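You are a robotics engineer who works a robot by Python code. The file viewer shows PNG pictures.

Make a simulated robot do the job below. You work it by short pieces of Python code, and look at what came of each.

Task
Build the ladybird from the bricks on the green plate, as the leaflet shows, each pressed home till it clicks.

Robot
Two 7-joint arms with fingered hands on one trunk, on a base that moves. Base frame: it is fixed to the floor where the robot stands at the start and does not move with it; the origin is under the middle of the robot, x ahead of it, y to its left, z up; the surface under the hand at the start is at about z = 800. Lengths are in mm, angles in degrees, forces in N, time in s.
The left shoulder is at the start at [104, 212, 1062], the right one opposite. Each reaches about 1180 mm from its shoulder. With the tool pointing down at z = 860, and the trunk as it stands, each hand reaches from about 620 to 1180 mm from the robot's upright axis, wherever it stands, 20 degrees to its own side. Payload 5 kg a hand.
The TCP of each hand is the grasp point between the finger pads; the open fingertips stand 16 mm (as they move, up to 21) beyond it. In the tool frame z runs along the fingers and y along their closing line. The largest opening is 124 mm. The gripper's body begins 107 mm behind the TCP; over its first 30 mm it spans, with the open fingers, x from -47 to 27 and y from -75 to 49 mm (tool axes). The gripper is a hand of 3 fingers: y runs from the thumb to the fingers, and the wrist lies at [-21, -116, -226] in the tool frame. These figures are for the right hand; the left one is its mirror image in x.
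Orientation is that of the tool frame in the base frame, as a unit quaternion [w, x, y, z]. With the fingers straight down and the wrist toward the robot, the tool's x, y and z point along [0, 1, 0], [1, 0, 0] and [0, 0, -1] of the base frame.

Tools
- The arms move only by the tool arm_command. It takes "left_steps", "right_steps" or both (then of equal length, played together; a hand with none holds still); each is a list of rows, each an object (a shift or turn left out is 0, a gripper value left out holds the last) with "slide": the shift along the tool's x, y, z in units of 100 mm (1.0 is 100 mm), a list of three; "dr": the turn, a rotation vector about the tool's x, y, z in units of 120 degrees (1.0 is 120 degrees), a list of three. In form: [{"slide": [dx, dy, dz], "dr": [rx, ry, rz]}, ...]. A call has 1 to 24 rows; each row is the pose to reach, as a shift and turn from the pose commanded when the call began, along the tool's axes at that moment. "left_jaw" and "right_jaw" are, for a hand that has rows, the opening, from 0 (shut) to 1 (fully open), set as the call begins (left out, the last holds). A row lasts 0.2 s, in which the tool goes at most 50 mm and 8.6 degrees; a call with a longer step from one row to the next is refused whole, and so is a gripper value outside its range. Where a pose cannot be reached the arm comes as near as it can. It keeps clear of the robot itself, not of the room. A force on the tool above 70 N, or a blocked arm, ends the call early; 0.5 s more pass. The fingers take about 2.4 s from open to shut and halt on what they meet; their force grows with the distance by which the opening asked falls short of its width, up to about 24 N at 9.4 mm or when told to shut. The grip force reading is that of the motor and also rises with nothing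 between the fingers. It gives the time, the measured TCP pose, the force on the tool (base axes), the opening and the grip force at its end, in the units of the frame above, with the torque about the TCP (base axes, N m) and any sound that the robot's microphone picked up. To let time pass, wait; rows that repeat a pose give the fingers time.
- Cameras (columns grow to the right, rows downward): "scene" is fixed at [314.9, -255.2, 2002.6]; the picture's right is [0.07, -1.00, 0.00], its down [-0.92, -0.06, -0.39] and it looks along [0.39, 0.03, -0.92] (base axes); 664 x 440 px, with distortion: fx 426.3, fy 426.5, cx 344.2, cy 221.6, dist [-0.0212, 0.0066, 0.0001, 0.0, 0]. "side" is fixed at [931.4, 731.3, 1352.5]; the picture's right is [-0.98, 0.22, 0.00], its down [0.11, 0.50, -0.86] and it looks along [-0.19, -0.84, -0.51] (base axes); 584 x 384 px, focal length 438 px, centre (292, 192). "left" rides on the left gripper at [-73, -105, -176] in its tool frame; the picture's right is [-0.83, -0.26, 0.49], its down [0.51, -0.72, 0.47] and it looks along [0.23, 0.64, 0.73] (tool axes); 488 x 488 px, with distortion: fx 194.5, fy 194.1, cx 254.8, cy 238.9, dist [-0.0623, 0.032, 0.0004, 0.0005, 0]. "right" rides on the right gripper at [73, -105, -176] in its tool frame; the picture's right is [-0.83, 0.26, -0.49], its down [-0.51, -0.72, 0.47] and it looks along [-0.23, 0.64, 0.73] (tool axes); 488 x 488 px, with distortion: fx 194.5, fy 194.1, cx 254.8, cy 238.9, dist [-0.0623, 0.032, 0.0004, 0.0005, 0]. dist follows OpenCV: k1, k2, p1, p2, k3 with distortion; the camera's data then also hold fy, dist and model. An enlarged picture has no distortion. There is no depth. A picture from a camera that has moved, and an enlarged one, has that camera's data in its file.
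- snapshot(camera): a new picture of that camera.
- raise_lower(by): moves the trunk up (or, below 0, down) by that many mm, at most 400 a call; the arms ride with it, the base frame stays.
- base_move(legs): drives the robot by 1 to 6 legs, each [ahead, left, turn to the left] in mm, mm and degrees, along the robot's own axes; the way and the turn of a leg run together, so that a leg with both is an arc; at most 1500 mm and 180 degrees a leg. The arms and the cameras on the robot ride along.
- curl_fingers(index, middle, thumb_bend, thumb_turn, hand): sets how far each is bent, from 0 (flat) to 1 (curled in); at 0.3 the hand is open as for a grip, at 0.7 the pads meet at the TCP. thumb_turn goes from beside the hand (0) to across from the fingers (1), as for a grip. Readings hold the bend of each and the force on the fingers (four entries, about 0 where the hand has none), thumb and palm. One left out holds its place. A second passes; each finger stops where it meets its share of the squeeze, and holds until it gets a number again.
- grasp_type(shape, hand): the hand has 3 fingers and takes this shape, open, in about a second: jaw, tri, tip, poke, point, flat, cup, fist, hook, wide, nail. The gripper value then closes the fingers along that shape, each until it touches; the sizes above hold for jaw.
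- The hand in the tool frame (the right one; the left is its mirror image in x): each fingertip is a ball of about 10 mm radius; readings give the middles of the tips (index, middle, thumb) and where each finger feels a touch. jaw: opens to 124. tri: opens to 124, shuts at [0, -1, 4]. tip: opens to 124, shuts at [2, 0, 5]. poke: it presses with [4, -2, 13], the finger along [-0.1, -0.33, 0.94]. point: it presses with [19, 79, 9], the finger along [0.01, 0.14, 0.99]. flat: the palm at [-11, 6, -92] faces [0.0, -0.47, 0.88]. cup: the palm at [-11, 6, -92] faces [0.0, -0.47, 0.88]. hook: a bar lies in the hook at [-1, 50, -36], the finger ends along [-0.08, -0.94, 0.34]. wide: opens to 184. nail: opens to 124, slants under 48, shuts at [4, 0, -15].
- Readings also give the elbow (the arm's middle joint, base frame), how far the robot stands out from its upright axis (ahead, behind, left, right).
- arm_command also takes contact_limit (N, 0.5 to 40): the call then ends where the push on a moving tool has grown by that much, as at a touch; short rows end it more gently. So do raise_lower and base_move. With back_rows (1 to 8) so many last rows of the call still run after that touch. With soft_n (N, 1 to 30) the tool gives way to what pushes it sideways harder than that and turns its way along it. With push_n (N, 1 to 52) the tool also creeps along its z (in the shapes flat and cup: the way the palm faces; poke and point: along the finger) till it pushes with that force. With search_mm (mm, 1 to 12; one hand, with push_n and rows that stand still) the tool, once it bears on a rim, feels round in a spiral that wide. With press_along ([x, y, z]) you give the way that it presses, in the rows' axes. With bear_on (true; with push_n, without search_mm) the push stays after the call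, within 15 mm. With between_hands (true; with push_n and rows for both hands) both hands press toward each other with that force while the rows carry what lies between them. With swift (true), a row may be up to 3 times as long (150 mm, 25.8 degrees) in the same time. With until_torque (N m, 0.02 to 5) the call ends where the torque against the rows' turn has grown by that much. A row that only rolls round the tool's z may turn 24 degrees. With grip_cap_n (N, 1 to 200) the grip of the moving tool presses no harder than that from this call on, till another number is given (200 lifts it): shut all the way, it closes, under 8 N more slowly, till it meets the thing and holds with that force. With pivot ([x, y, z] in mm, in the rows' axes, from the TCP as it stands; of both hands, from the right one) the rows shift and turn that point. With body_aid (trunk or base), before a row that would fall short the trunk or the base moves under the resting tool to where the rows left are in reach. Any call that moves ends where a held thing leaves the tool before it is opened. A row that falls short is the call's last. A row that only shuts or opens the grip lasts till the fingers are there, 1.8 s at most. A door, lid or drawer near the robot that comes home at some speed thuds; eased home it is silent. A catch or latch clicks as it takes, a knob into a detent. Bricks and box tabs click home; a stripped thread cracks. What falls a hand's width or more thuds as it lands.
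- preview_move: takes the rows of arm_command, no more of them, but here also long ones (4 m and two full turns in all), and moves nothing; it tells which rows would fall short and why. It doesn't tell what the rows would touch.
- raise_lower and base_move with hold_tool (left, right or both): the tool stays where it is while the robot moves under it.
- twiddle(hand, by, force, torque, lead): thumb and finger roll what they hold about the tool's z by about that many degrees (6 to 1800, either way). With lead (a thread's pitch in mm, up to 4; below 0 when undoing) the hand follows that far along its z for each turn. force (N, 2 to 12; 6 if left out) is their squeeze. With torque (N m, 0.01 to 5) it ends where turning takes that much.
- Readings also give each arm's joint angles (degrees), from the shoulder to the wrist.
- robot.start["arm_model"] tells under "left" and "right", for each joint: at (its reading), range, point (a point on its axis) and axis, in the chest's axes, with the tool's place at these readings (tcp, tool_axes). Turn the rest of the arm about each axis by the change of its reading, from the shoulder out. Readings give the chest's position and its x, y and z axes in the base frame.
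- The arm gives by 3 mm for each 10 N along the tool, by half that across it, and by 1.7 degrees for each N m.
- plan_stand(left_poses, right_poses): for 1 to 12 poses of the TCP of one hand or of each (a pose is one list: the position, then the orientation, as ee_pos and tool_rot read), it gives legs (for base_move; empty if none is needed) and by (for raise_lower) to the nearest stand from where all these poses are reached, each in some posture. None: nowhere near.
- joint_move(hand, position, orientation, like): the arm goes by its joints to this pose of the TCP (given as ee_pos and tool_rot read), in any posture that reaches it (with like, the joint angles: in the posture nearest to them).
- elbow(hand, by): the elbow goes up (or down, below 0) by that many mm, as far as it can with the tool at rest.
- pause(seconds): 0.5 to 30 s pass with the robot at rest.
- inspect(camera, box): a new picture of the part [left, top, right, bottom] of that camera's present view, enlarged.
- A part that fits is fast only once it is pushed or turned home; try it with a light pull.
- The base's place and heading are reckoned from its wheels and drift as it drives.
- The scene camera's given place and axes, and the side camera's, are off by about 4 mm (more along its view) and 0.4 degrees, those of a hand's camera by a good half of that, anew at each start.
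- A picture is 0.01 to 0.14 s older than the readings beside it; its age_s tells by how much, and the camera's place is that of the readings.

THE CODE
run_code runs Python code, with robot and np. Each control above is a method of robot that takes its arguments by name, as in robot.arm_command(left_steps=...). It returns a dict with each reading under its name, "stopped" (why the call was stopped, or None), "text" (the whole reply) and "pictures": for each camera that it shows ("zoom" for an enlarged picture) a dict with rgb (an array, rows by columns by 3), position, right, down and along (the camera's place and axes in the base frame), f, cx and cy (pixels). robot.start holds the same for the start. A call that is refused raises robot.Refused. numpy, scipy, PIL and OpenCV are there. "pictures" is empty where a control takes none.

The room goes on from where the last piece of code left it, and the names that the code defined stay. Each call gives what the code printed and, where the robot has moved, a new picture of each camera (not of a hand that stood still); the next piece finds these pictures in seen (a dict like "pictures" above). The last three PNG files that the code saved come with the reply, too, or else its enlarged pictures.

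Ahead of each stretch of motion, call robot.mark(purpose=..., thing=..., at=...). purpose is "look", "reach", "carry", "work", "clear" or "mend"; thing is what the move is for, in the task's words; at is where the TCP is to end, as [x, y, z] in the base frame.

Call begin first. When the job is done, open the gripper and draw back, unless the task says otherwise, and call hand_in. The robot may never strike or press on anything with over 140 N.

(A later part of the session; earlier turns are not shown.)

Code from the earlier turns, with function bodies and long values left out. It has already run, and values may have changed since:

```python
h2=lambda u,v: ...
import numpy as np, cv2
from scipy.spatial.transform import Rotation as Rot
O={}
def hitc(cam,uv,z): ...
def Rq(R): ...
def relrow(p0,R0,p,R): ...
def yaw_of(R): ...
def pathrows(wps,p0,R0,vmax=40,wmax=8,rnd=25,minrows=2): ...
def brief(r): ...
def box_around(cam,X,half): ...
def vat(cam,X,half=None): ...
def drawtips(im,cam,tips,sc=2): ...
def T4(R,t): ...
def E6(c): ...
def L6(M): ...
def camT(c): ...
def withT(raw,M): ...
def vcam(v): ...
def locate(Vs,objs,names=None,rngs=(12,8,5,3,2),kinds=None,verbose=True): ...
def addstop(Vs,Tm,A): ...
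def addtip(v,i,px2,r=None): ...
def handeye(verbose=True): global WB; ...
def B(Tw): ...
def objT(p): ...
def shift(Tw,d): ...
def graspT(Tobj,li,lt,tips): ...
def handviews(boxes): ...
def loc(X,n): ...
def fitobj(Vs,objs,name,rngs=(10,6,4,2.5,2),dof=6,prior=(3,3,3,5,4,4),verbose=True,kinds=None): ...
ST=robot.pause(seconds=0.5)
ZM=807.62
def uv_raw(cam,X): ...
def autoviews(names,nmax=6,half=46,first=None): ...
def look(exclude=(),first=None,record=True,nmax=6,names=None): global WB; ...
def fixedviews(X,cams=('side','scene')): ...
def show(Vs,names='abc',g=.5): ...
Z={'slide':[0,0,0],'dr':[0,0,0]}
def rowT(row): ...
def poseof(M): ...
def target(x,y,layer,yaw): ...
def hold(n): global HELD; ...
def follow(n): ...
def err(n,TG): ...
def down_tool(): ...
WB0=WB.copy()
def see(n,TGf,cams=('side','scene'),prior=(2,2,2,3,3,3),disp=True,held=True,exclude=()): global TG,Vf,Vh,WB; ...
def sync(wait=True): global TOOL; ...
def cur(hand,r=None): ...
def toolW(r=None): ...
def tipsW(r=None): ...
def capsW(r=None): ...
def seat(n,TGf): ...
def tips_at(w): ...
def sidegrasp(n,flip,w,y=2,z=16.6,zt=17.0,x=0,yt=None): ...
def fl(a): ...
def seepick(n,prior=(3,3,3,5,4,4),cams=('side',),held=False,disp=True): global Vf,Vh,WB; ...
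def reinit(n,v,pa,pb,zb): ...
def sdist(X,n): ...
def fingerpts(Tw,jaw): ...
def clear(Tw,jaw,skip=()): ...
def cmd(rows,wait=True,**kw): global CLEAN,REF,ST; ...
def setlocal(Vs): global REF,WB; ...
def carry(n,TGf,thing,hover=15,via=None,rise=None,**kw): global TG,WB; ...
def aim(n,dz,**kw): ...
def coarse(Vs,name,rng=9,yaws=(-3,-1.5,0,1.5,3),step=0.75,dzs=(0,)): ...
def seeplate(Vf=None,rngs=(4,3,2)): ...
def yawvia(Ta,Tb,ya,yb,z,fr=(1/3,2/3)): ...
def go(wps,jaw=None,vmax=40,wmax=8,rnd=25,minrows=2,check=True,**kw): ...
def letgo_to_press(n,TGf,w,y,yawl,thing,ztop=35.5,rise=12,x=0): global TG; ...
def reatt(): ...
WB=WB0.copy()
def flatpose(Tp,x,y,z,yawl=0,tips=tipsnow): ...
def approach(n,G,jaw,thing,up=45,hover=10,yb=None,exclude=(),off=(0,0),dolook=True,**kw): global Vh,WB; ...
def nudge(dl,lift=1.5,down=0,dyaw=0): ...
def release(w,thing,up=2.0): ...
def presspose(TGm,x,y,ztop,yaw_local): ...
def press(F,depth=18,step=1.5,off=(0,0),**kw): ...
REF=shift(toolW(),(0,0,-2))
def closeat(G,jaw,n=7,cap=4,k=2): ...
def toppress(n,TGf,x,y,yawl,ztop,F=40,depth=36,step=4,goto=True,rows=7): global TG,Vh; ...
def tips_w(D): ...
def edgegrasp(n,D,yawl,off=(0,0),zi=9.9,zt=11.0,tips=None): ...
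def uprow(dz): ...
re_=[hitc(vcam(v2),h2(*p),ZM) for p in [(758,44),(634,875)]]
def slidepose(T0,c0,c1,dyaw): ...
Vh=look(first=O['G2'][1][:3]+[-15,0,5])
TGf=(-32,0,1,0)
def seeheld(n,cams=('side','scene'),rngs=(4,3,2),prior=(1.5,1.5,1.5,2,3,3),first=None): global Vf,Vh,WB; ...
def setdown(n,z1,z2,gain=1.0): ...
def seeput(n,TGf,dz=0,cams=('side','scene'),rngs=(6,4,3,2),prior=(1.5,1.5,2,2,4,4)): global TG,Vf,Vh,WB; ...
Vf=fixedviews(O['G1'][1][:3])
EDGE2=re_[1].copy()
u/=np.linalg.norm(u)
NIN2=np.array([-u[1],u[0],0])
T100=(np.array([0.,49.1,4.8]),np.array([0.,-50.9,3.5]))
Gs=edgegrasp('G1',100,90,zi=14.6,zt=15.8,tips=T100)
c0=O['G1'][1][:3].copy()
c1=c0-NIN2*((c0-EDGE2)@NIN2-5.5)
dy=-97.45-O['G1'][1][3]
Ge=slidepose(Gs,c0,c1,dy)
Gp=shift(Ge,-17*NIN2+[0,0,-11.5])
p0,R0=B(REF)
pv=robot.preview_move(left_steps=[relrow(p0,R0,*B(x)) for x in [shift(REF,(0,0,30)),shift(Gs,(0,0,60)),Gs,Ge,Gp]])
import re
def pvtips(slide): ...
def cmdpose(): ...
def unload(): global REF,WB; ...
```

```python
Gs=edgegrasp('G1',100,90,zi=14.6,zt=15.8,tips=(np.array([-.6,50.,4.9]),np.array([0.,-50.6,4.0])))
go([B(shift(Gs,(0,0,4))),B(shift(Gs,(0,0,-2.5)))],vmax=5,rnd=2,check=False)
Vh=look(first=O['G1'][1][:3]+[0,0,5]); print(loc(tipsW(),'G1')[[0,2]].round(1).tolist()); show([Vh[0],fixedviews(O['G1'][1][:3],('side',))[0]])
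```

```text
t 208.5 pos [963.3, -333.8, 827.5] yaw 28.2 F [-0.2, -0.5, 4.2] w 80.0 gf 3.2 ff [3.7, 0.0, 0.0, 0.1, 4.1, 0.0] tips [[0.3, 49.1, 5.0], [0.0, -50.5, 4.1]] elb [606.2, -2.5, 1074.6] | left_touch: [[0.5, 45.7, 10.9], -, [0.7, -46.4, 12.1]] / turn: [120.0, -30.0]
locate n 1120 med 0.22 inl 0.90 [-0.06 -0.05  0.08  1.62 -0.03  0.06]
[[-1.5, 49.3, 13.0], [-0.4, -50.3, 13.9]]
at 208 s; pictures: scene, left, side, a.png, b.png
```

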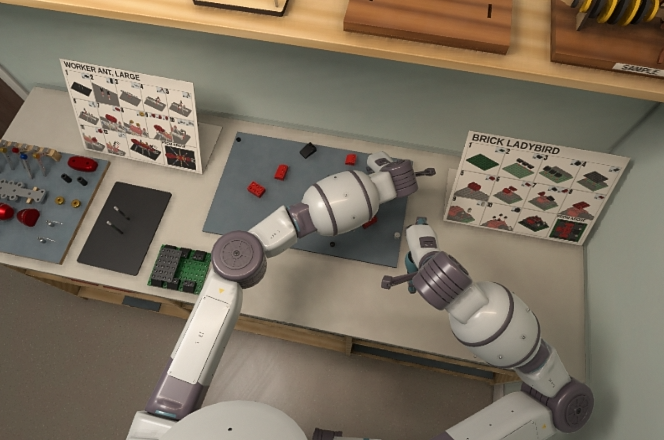

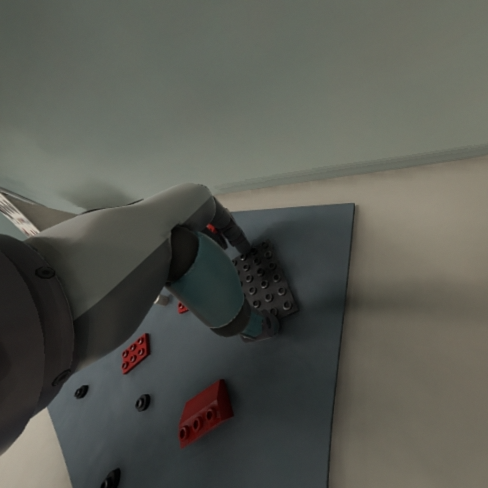

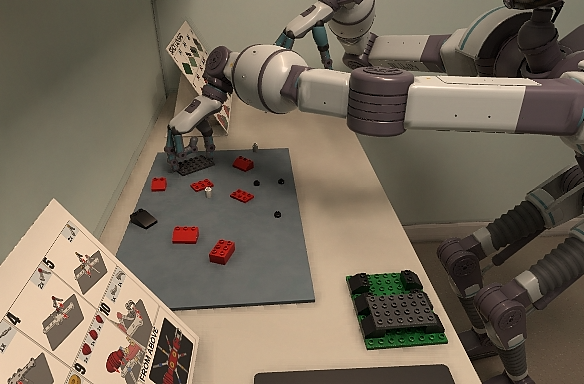

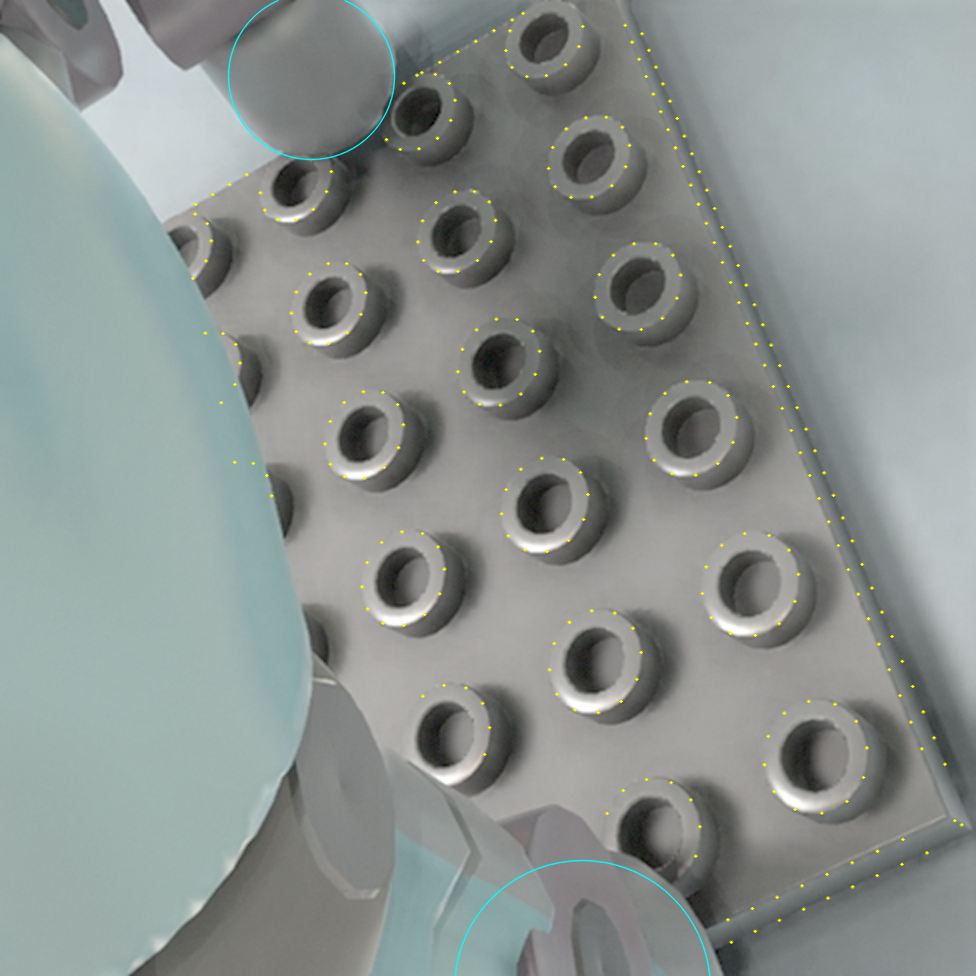

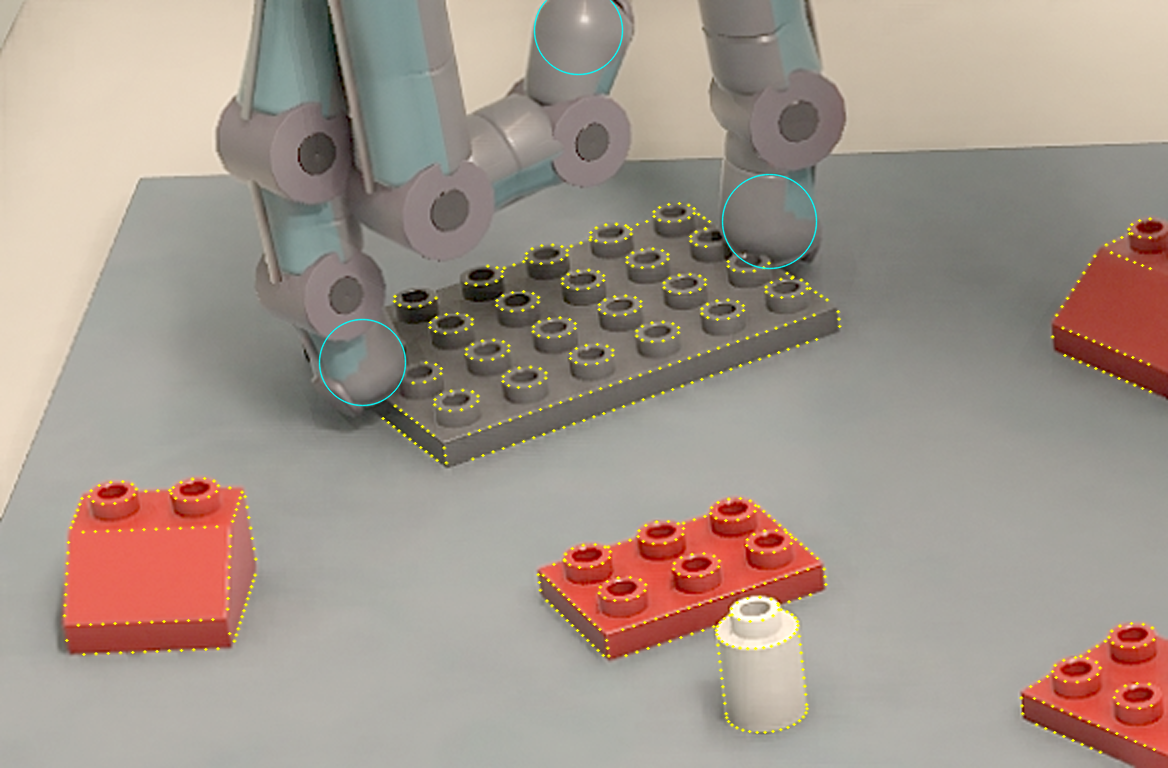

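```python
unload(); WB=WB0.copy()
c0=O['G1'][1][:3].copy(); c1=c0-NIN2*((c0-EDGE2)@NIN2-6.0); dy=-97.45-O['G1'][1][3]
A2=slidepose(REF,c0,c1,dy-1)
robot.mark(purpose='work',thing='grey plate',at=fl(B(A2)[0]))
go([B(slidepose(REF,c0,c0+(c1-c0)*.7,dy*.85)),B(A2)],vmax=10,wmax=6,rnd=10)
O['G1'][1]=np.r_[c1,-97.45,0,0]
Vf=fixedviews(c1); print(coarse(Vf,'G1',rng=7,yaws=np.arange(-6,6.1,1))); fitobj(Vf,O,'G1',dof=3,rngs=(3,2)); print((O['G1'][1][:3]-EDGE2)@NIN2); show(Vf)
```

```text
cmdpose res 0.3 vs reading [-1.2 -2.1 -2.5] [-0.09  0.02 -0.09]
t 211.1 pos [952.5, -417.4, 827.0] yaw -8.0 F [0.4, 1.8, 4.0] w 77.2 gf 0.5 ff [2.3, 0.0, 0.0, 0.0, 2.8, 0.0] tips [[-0.3, 48.8, 3.6], [1.1, -50.3, 2.9]] elb [608.6, -6.0, 1062.9] | left_touch: [[-0.4, 46.9, 10.8], -, [-0.3, -47.2, 11.6]] / turn: [70.0, -30.0]
[ 1.25  3.5   0.   -1.    0.    0.  ]
fit G1 [ 952.32 -412.56  807.62  -98.51    0.      0.  ] n [647, 16] med 0.21 inl 0.94 sd [0.04 0.06 0.09]
9.531759162646955
at 211 s; pictures: scene, left, side, a.png, b.png
```

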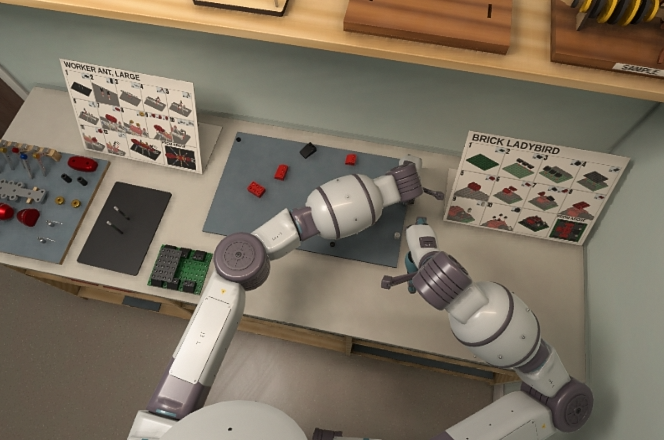

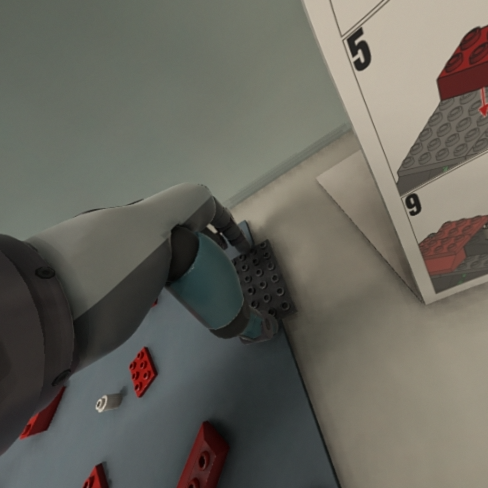

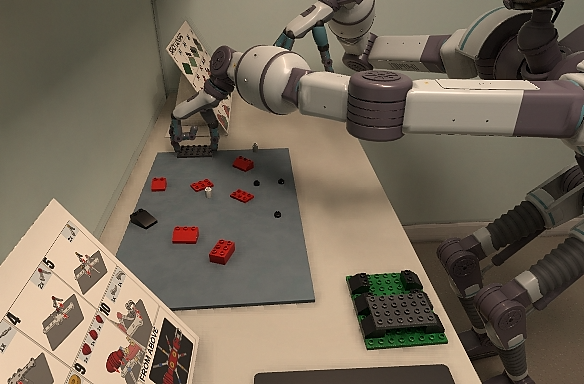

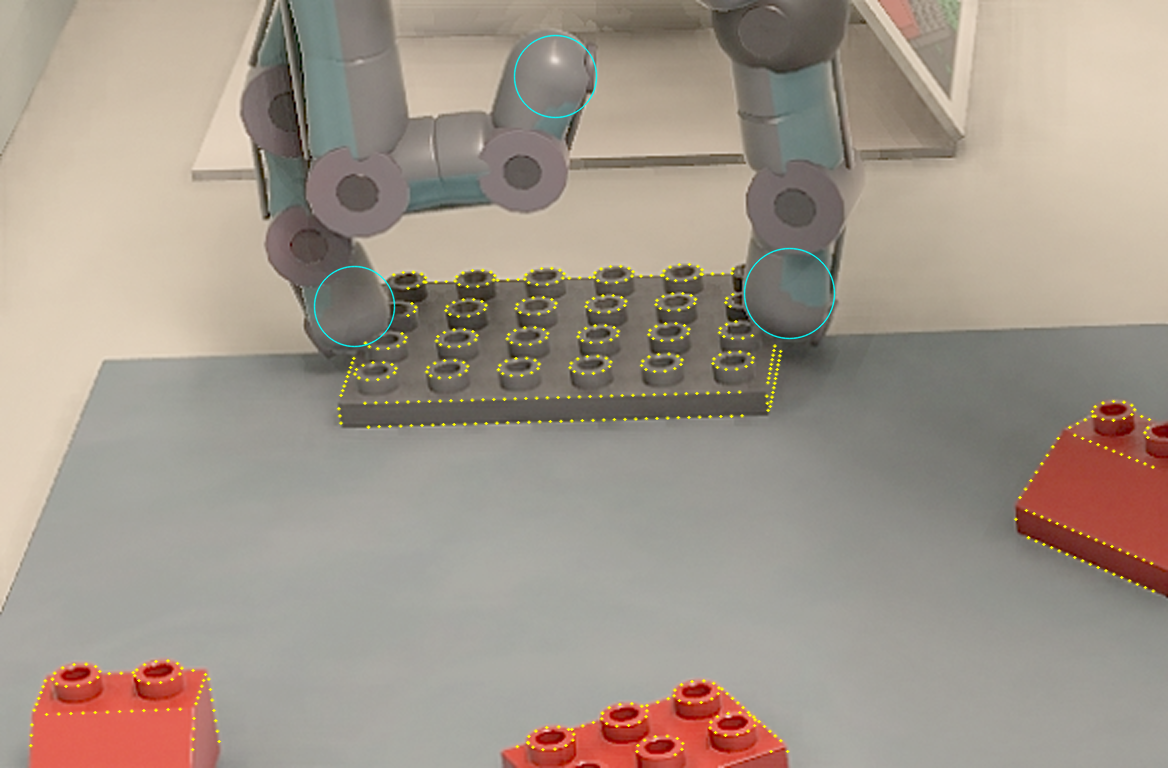

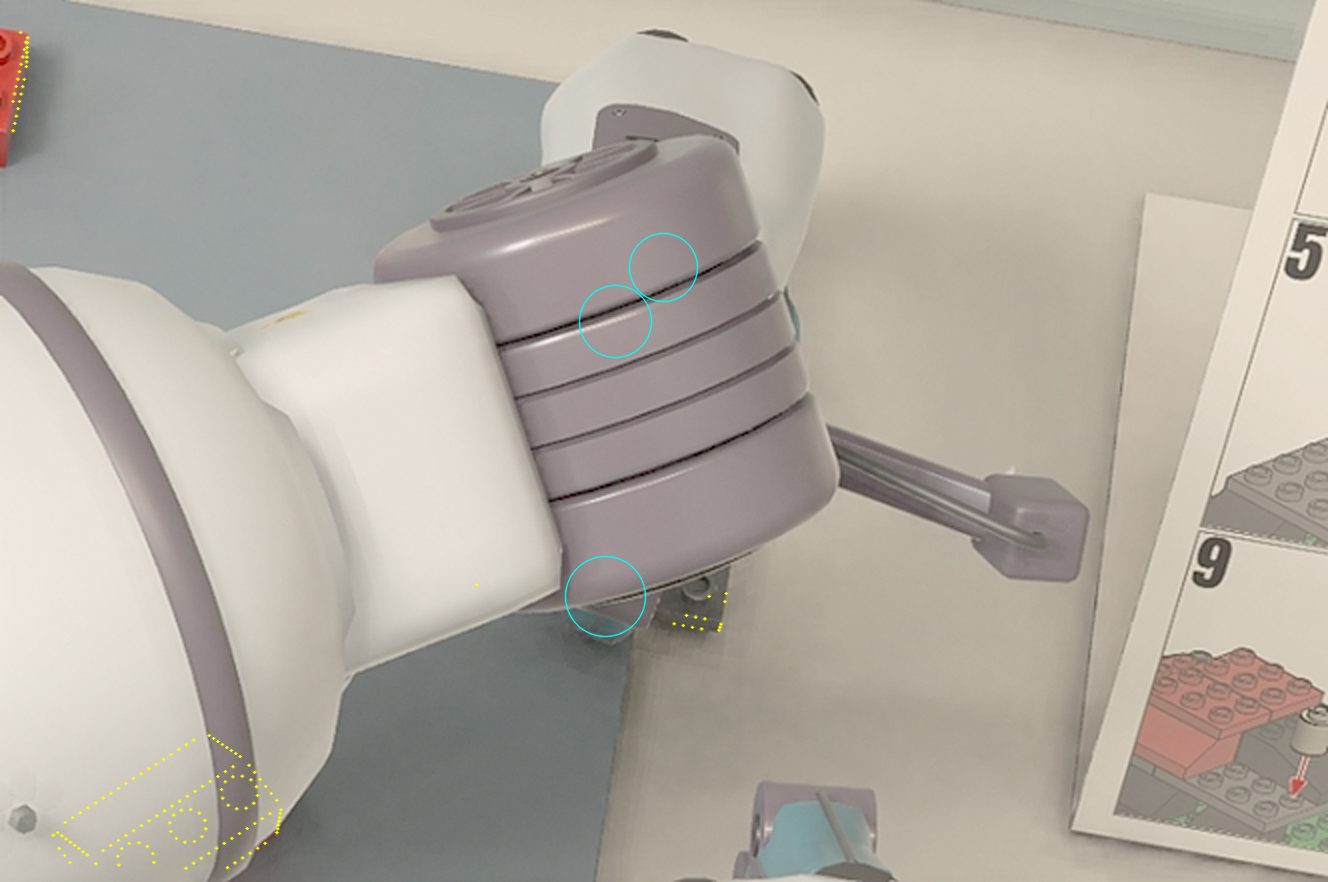

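```python
print([(hitc(vcam(Vf[0]),h2(*p),ZM)-EDGE2)@NIN2 for p in [(106,361),(1160,324)]])
c0=O['G1'][1][:3].copy(); c1=c0-NIN2*4.2
go([B(slidepose(REF,c0,c1,1.0))],vmax=3,check=False)
O['G1'][1]=np.r_[c1,-97.5,0,0]
Vh=look(exclude=['G1'],first=c1); Vf=fixedviews(c1,('side',)); print(coarse([Vh[0]]+Vf,'G1',rng=3,yaws=np.arange(-2,2.1,1),step=.5)); fitobj([Vh[0]]+Vf,O,'G1',dof=3,rngs=(3,2)); print((O['G1'][1][:3]-EDGE2)@NIN2); show([Vh[0]])
```

```text
[np.float64(1.3072738236230224), np.float64(2.369932703192948)]
t 212.1 pos [952.8, -421.2, 826.4] yaw -7.2 F [0.2, 2.6, 5.1] w 76.9 gf 0.0 ff [2.8, 0.1, 0.1, 0.0, 2.5, 0.0] tips [[-0.3, 48.8, 3.6], [1.1, -50.3, 2.9]] elb [603.2, -16.6, 1065.4] | left_touch: [[-1.6, 45.8, 11.3], -, [-0.5, -47.4, 11.3]] / turn: [70.0, -20.0]
locate n 434 med 0.20 inl 0.90 [ 0.07 -0.14  0.24  0.9   0.6   0.62]
[0. 1. 0. 0. 0. 0.]
fit G1 [ 951.77 -415.98  807.62  -97.72    0.      0.  ] n [474, 640] med 0.35 inl 0.77 sd [0.02 0.02 0.03]
6.0711254791625935
at 212 s; pictures: scene, left, side, a.png
```

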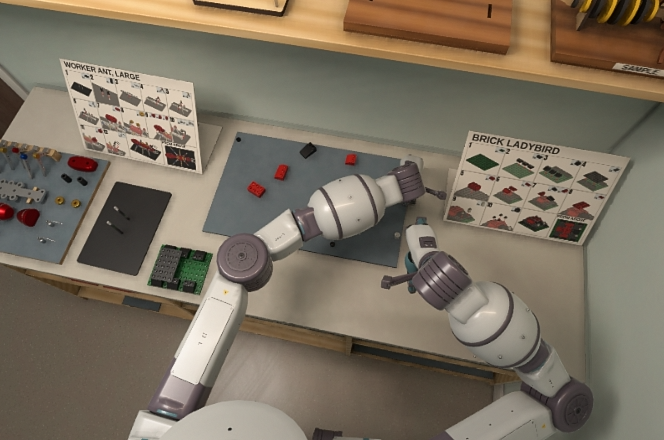

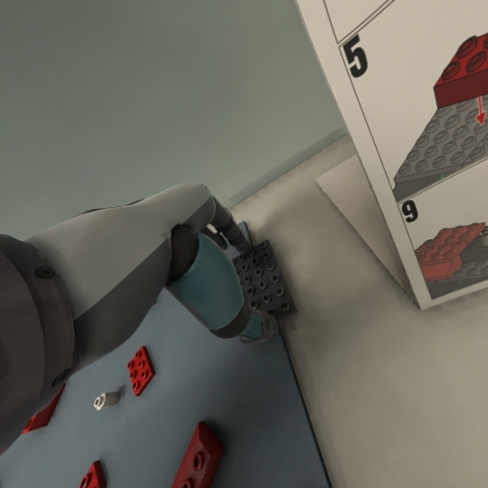

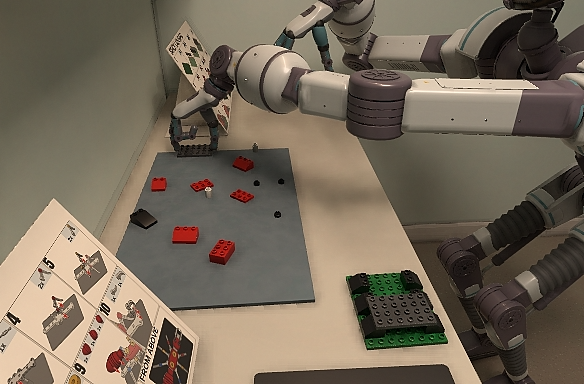

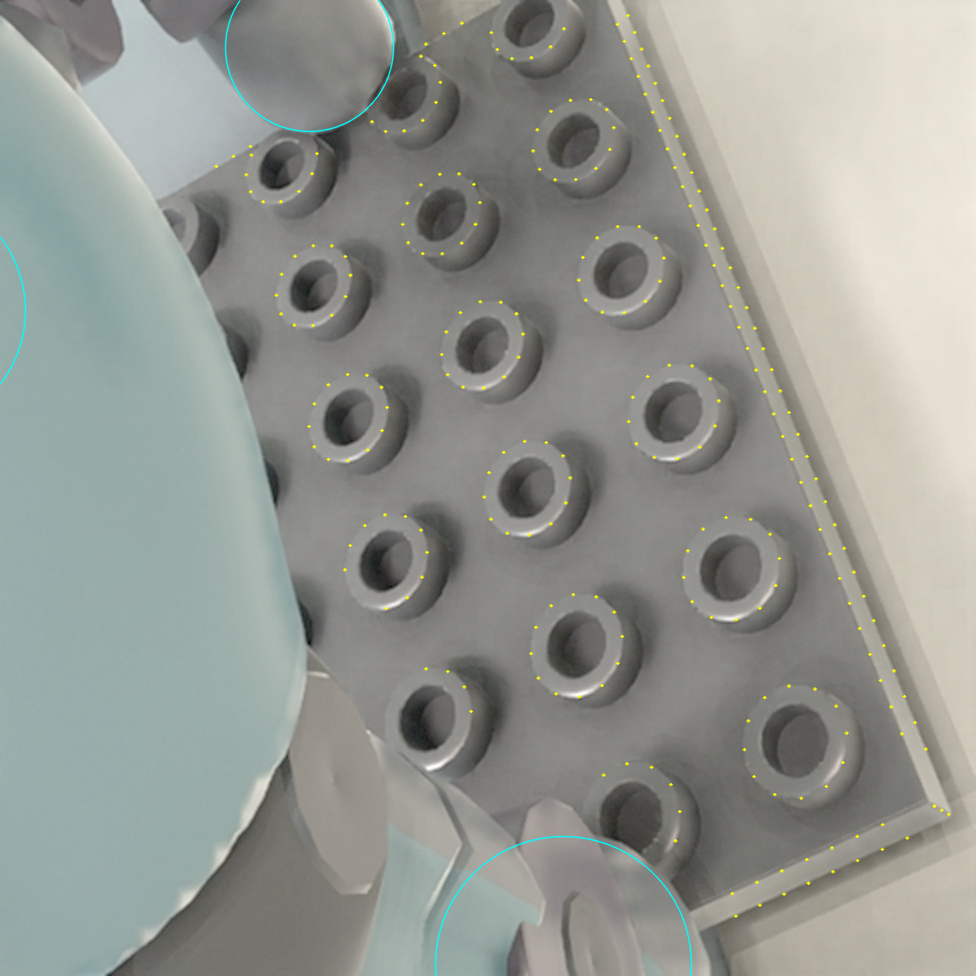

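```python
T112=(np.array([-.3,55.3,4.5]),np.array([0.2,-56.7,3.2]))
G=edgegrasp('G1',112,90,off=(17.5,0),zi=3.0,zt=3.7,tips=T112)
robot.mark(purpose='reach',thing='grey plate',at=fl(B(G)[0]))
unload(); p0,R0=B(REF); w=[shift(REF,(0,0,5)),shift(REF,(0,0,8)),shift(REF,(0,0,9))]
poses=[B(x) for x in w]+pathrows([B(shift(G,(0,0,17))),B(shift(G,(0,0,11)))],*B(w[-1]),7,6,3,2)
cmd([relrow(p0,R0,*q) for q in poses],left_jaw=106/124)
def seeflat(n,cams=('side',),rng=3,first=None,excl=True):
    global Vh,Vf
    Vf=fixedviews(O[n][1][:3],cams); Vh=look(exclude=[n] if excl else [],first=O[n][1][:3]+[0,0,4] if first is None else first)
    for v_ in Vf: v_['caps']=capsW()
    coarse([Vh[0]]+Vf,n,rng=rng,yaws=np.arange(-3,3.1,1),step=.5); fitobj([Vh[0]]+Vf,O,n,dof=3,rngs=(3,2)); print('tips',loc(tipsW(),n)[[0,2]].round(1).tolist())
seeflat('G1',first=tipsW()[[0,2]].mean(0)); print((O['G1'][1][:3]-EDGE2)@NIN2,[(x-EDGE2)@NIN2 for x in tipsW()[[0,2]]]); show([Vh[0],Vf[0]])
```

```text
cmdpose res 0.2 vs reading [-2.7 -2.2 -1.3] [-0.07  0.05 -0.08]
t 214.7 pos [952.0, -439.6, 826.0] yaw -7.2 F [0.4, -0.4, -0.5] w 103.2 gf 0.0 ff [0.1, 0.0, 0.0, 0.0, 0.0, 0.0] tips [[-0.1, 63.6, 4.2], [0.3, -63.7, 3.3]] elb [596.8, -34.4, 1062.8] | turn: [70.0, -20.0]
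locate n 420 med 0.20 inl 0.95 [ 0.1  -0.11  0.12 -0.21  0.38  2.45]
fit G1 [ 951.61 -416.91  807.62  -97.82    0.      0.  ] n [347, 760] med 0.44 inl 0.71 sd [0.03 0.02 0.04]
tips [[15.9, 66.2, 13.1], [16.5, -61.1, 13.2]]
5.131448791800164 [np.float64(-11.161557948178846), np.float64(-10.941920687410231)]
at 215 s; pictures: scene, left, side, a.png, b.png
```

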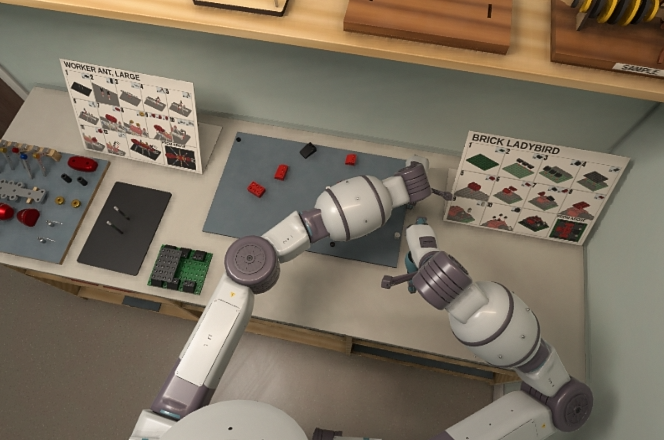

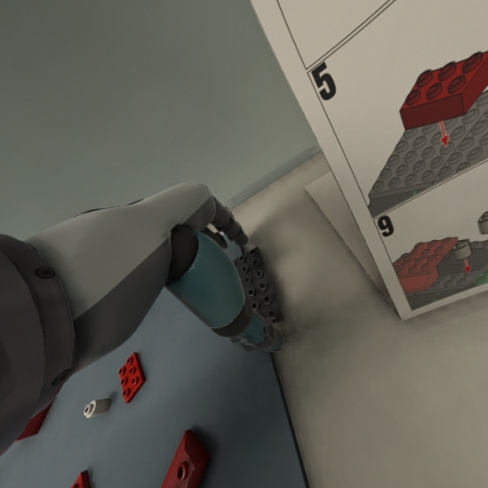

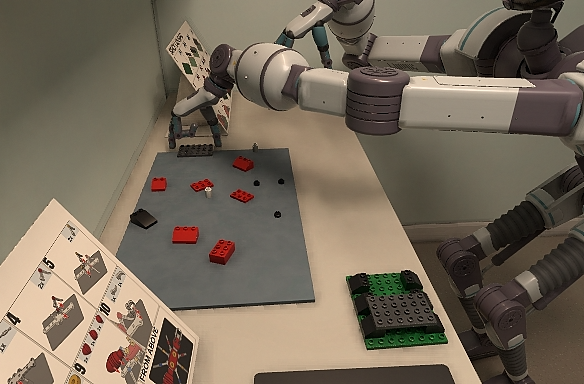

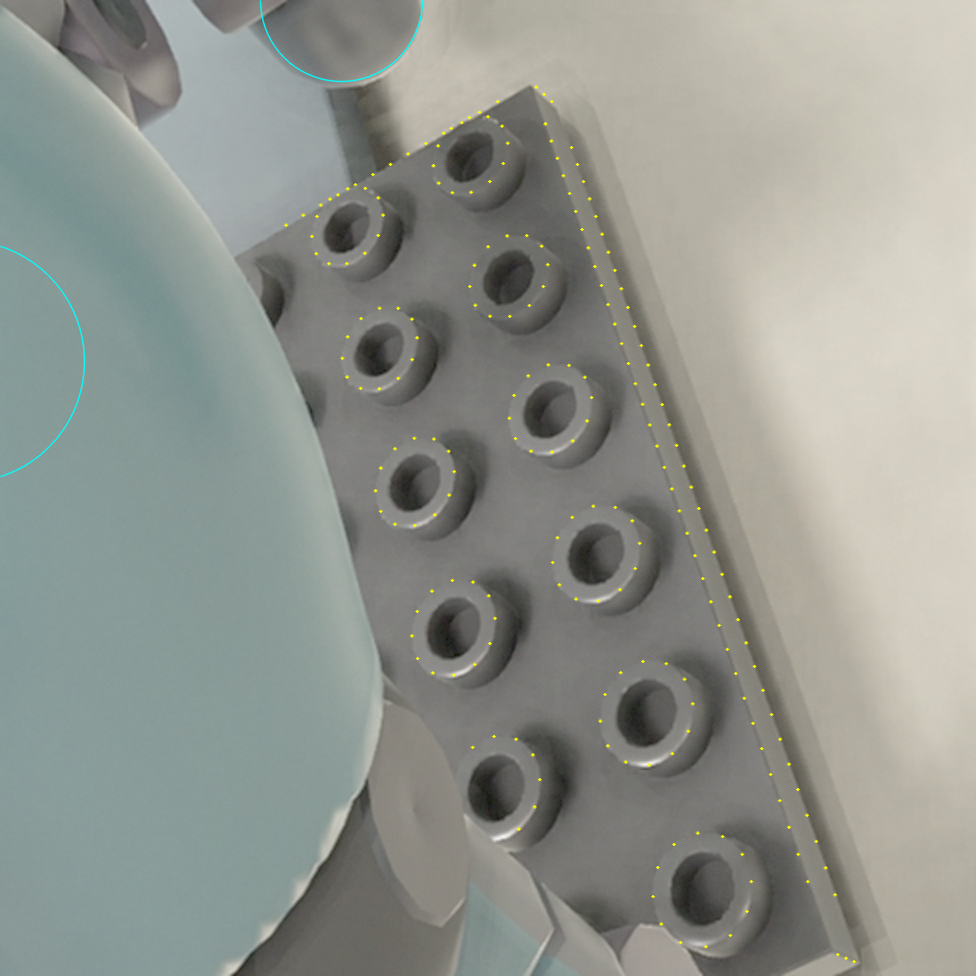

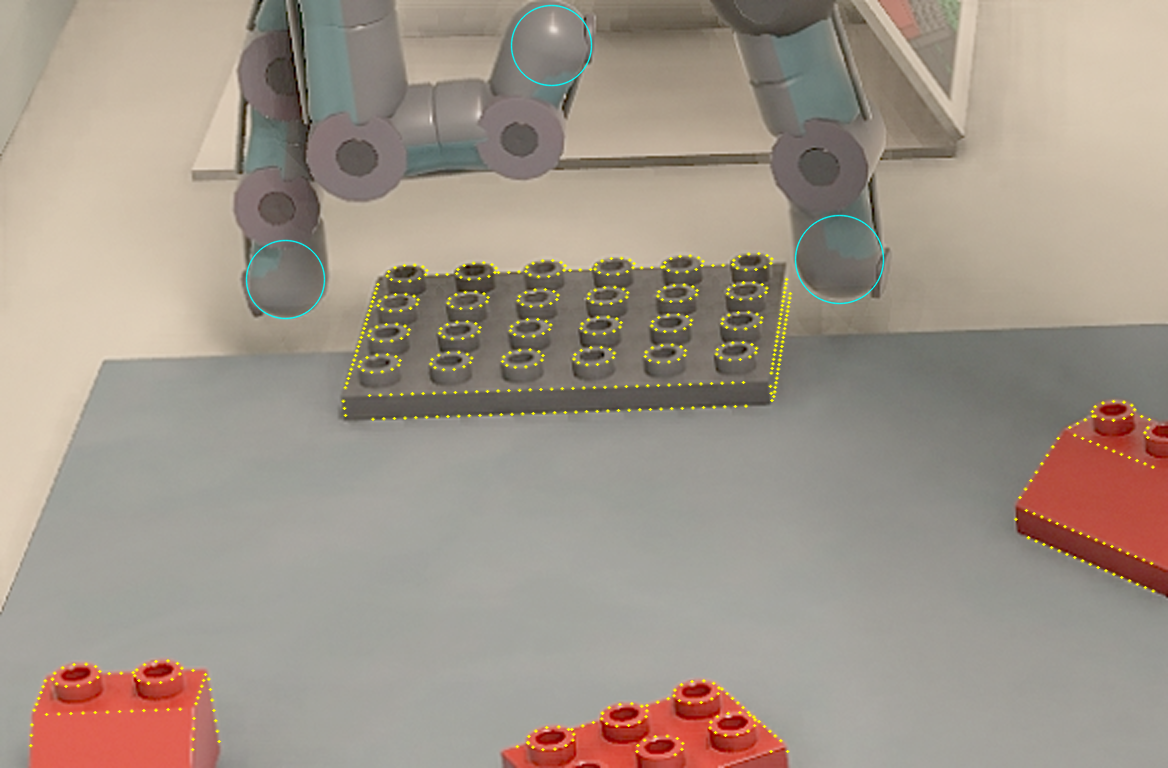

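```python
fitobj(Vf,O,'G1',dof=3,rngs=(2,2)); Vh=look(first=tipsW()[[0,2]].mean(0)); print(loc(tipsW(),'G1')[[0,2]].round(1).tolist())
G=edgegrasp('G1',112,90,off=(16.8,0),zi=3.2,zt=3.9,tips=(np.array([-.2,56.,4.4]),np.array([0.3,-56.,3.3])))
go([B(shift(G,(0,0,5))),B(G)],vmax=4,rnd=2,check=False)
Vh=look(first=tipsW()[[0,2]].mean(0)); tl=loc(tipsW(),'G1')[[0,2]]; print(tl.round(1).tolist())
if np.abs(tl[:,2]-[3,3.6]).max()<1.7 and ST['left_contact_force'][2]<3:
    cmd([Z]*5,left_jaw=80/124,grip_cap_n=8)
    seeflat('G1',first=tipsW()[[0,2]].mean(0)); hold('G1')
show([Vh[0],fixedviews(O['G1'][1][:3],('side',))[0]])
```

```text
fit G1 [ 952.11 -417.06  807.62  -97.63    0.      0.  ] n [763] med 0.19 inl 0.95 sd [0.03 0.06 0.08]
locate n 769 med 0.22 inl 0.92 [ 0.02 -0.06 -0.01 -0.63 -0.61  2.25]
[[16.2, 66.0, 13.7], [16.6, -61.3, 13.9]]
t 215.8 pos [950.3, -439.5, 814.9] yaw -7.1 F [-0.5, 0.5, 0.3] w 103.2 gf 0.0 ff [0.0, 0.0, 0.0, 0.0, 0.1, 0.0] tips [[-0.1, 63.6, 4.2], [0.3, -63.7, 3.3]] elb [598.5, -30.0, 1059.8] | turn: [70.0, -20.0]
locate n 764 med 0.22 inl 0.88 [-0.05 -0.07  0.03  0.35  0.52 -0.18]
[[16.7, 63.4, 3.0], [17.2, -63.9, 3.2]]
t 217.7 pos [950.3, -439.3, 815.0] yaw -7.1 F [-0.2, 0.1, -0.2] w 90.0 gf 7.5 ff [7.8, 0.0, 0.1, 0.0, 7.9, 0.0] tips [[0.3, 52.7, 5.0], [-0.3, -57.2, 3.4]] elb [598.5, -30.0, 1059.8] | left_mean force: [-0.12, 0.0, -0.08] / left_touch: [[-0.4, 46.2, 5.1], -, [0.2, -49.3, 4.7]] / turn: [70.0, -20.0]
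locate n 425 med 0.22 inl 0.92 [ 0.04 -0.12  0.17  0.78  1.69  0.11]
fit G1 [ 950.2  -416.61  807.62  -98.27    0.      0.  ] n [298, 733] med 0.50 inl 0.65 sd [0.03 0.02 0.04]
tips [[15.5, 54.3, 1.6], [17.9, -55.6, 2.5]]
at 218 s; pictures: scene, left, side, a.png, b.png
```

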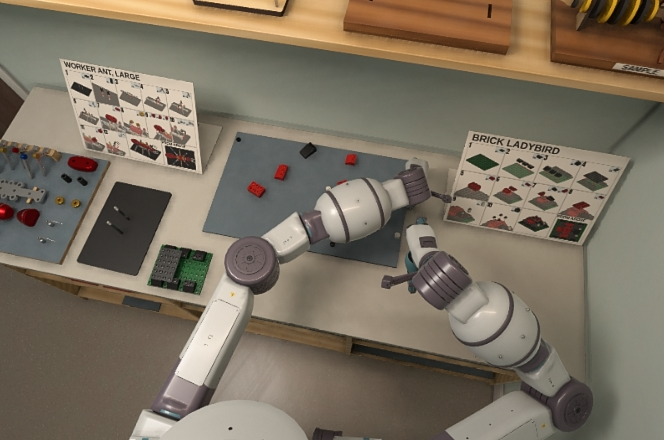

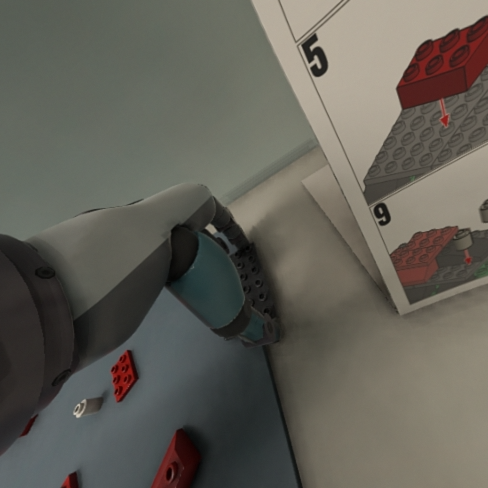

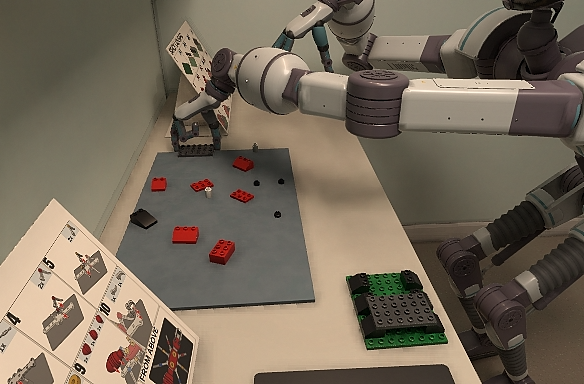

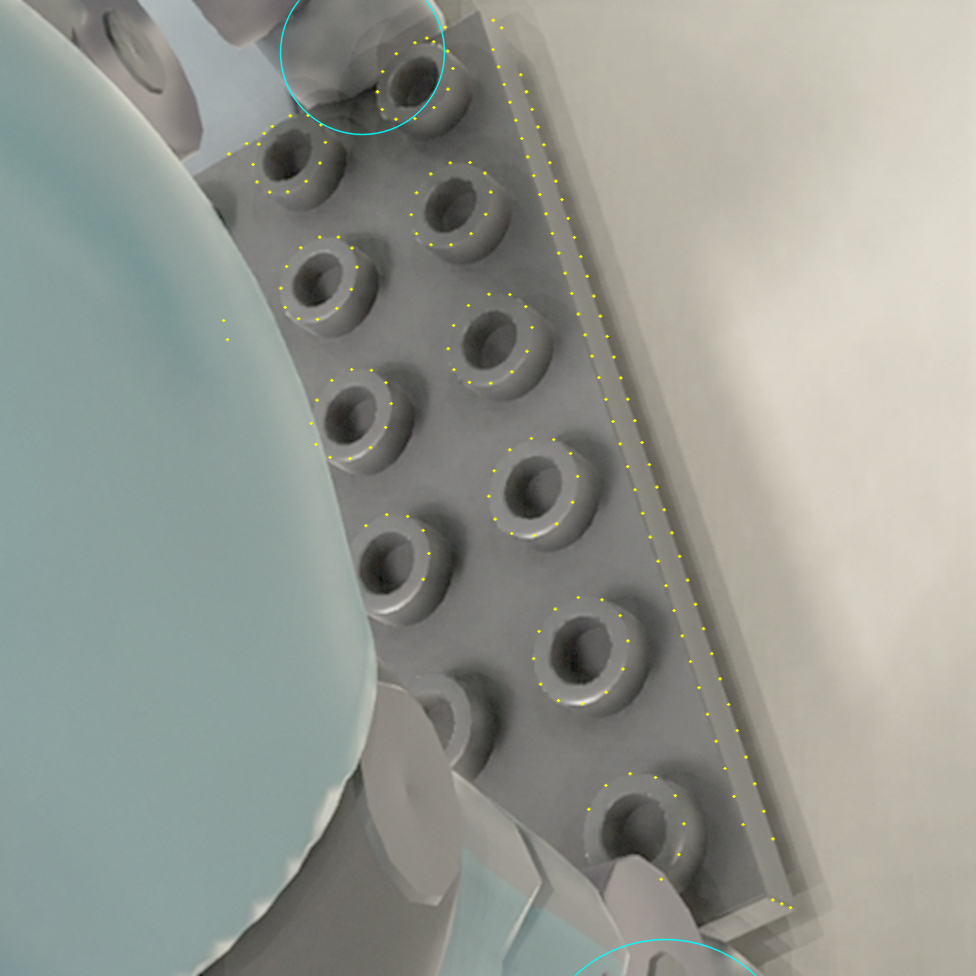

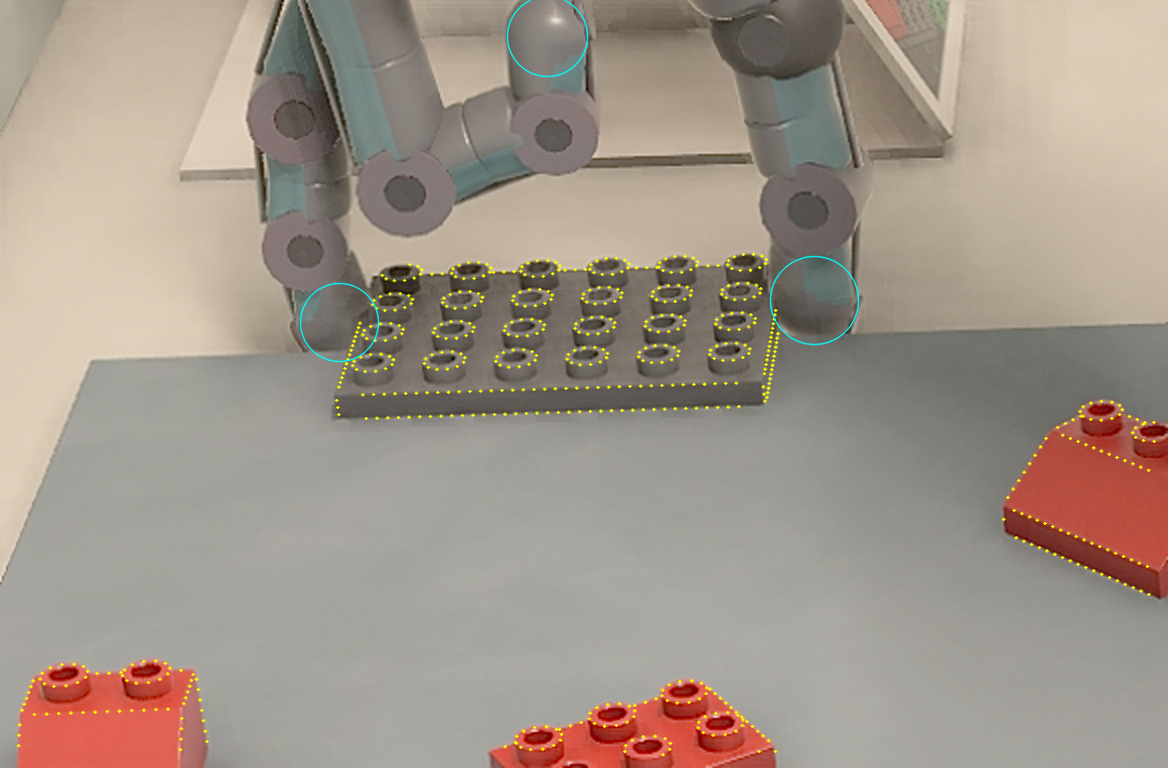

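```python
fitobj(Vf,O,'G1',dof=3,rngs=(2,2)); Vh=look(first=tipsW()[[0,2]].mean(0)); print(loc(tipsW(),'G1')[[0,2]].round(1).tolist()); hold('G1')
TGf=(32,0,1,0); unload()
r=carry('G1',TGf,'grey plate',hover=22)
seeplate(); TG=target(*TGf); seeheld('G1',rngs=(8,6,4,3,2),prior=(2,2,2,2,6,6)); print('ERR',err('G1',TG)); show([Vh[0]]+Vf)
```

```text
fit G1 [ 950.71 -417.09  807.62  -98.15    0.      0.  ] n [736] med 0.22 inl 0.93 sd [0.04 0.06 0.09]
locate n 732 med 0.26 inl 0.92 [-0.11 -0.02  0.06  0.5   0.19 -0.33]
[[15.9, 53.9, 2.2], [18.2, -56.0, 3.4]]
cmdpose res 0.3 vs reading [-2.   0.5  0.6] [-0.16  0.13 -0.25]
t 222.4 pos [647.1, 193.7, 852.8] yaw -6.3 F [0.5, 0.8, -0.8] w 90.0 gf 7.5 ff [7.6, 0.0, 0.0, 0.0, 7.6, 0.1] tips [[0.3, 52.7, 5.0], [1.1, -57.3, 4.0]] elb [258.3, 577.8, 1071.3] | left_touch: [[0.0, 47.0, 4.5], -, [0.5, -49.5, 3.8]] / turn: [220.0, -110.0]
fit green [650.01 249.   799.77 -96.96   0.     0.  ] n [538, 557] med 0.23 inl 0.84 sd [0.02 0.02 0.02]
locate n 2887 med 0.23 inl 0.91 [-0.01  0.03  0.03 -0.62 -0.49 -0.06]
fit G1 [646.06 214.91 845.09 -97.04  -3.58   0.26] n [321, 707, 338] med 0.20 inl 0.94 sd [0.02 0.02 0.02 0.03 0.06 0.04]
tips [[16.1, 53.7, 2.3], [16.6, -56.3, 3.0]]
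ERR [ 2.32  0.22 19.72 -0.08  0.18 -3.58]
at 222 s; pictures: scene, left, side, a.png, b.png, c.png
```

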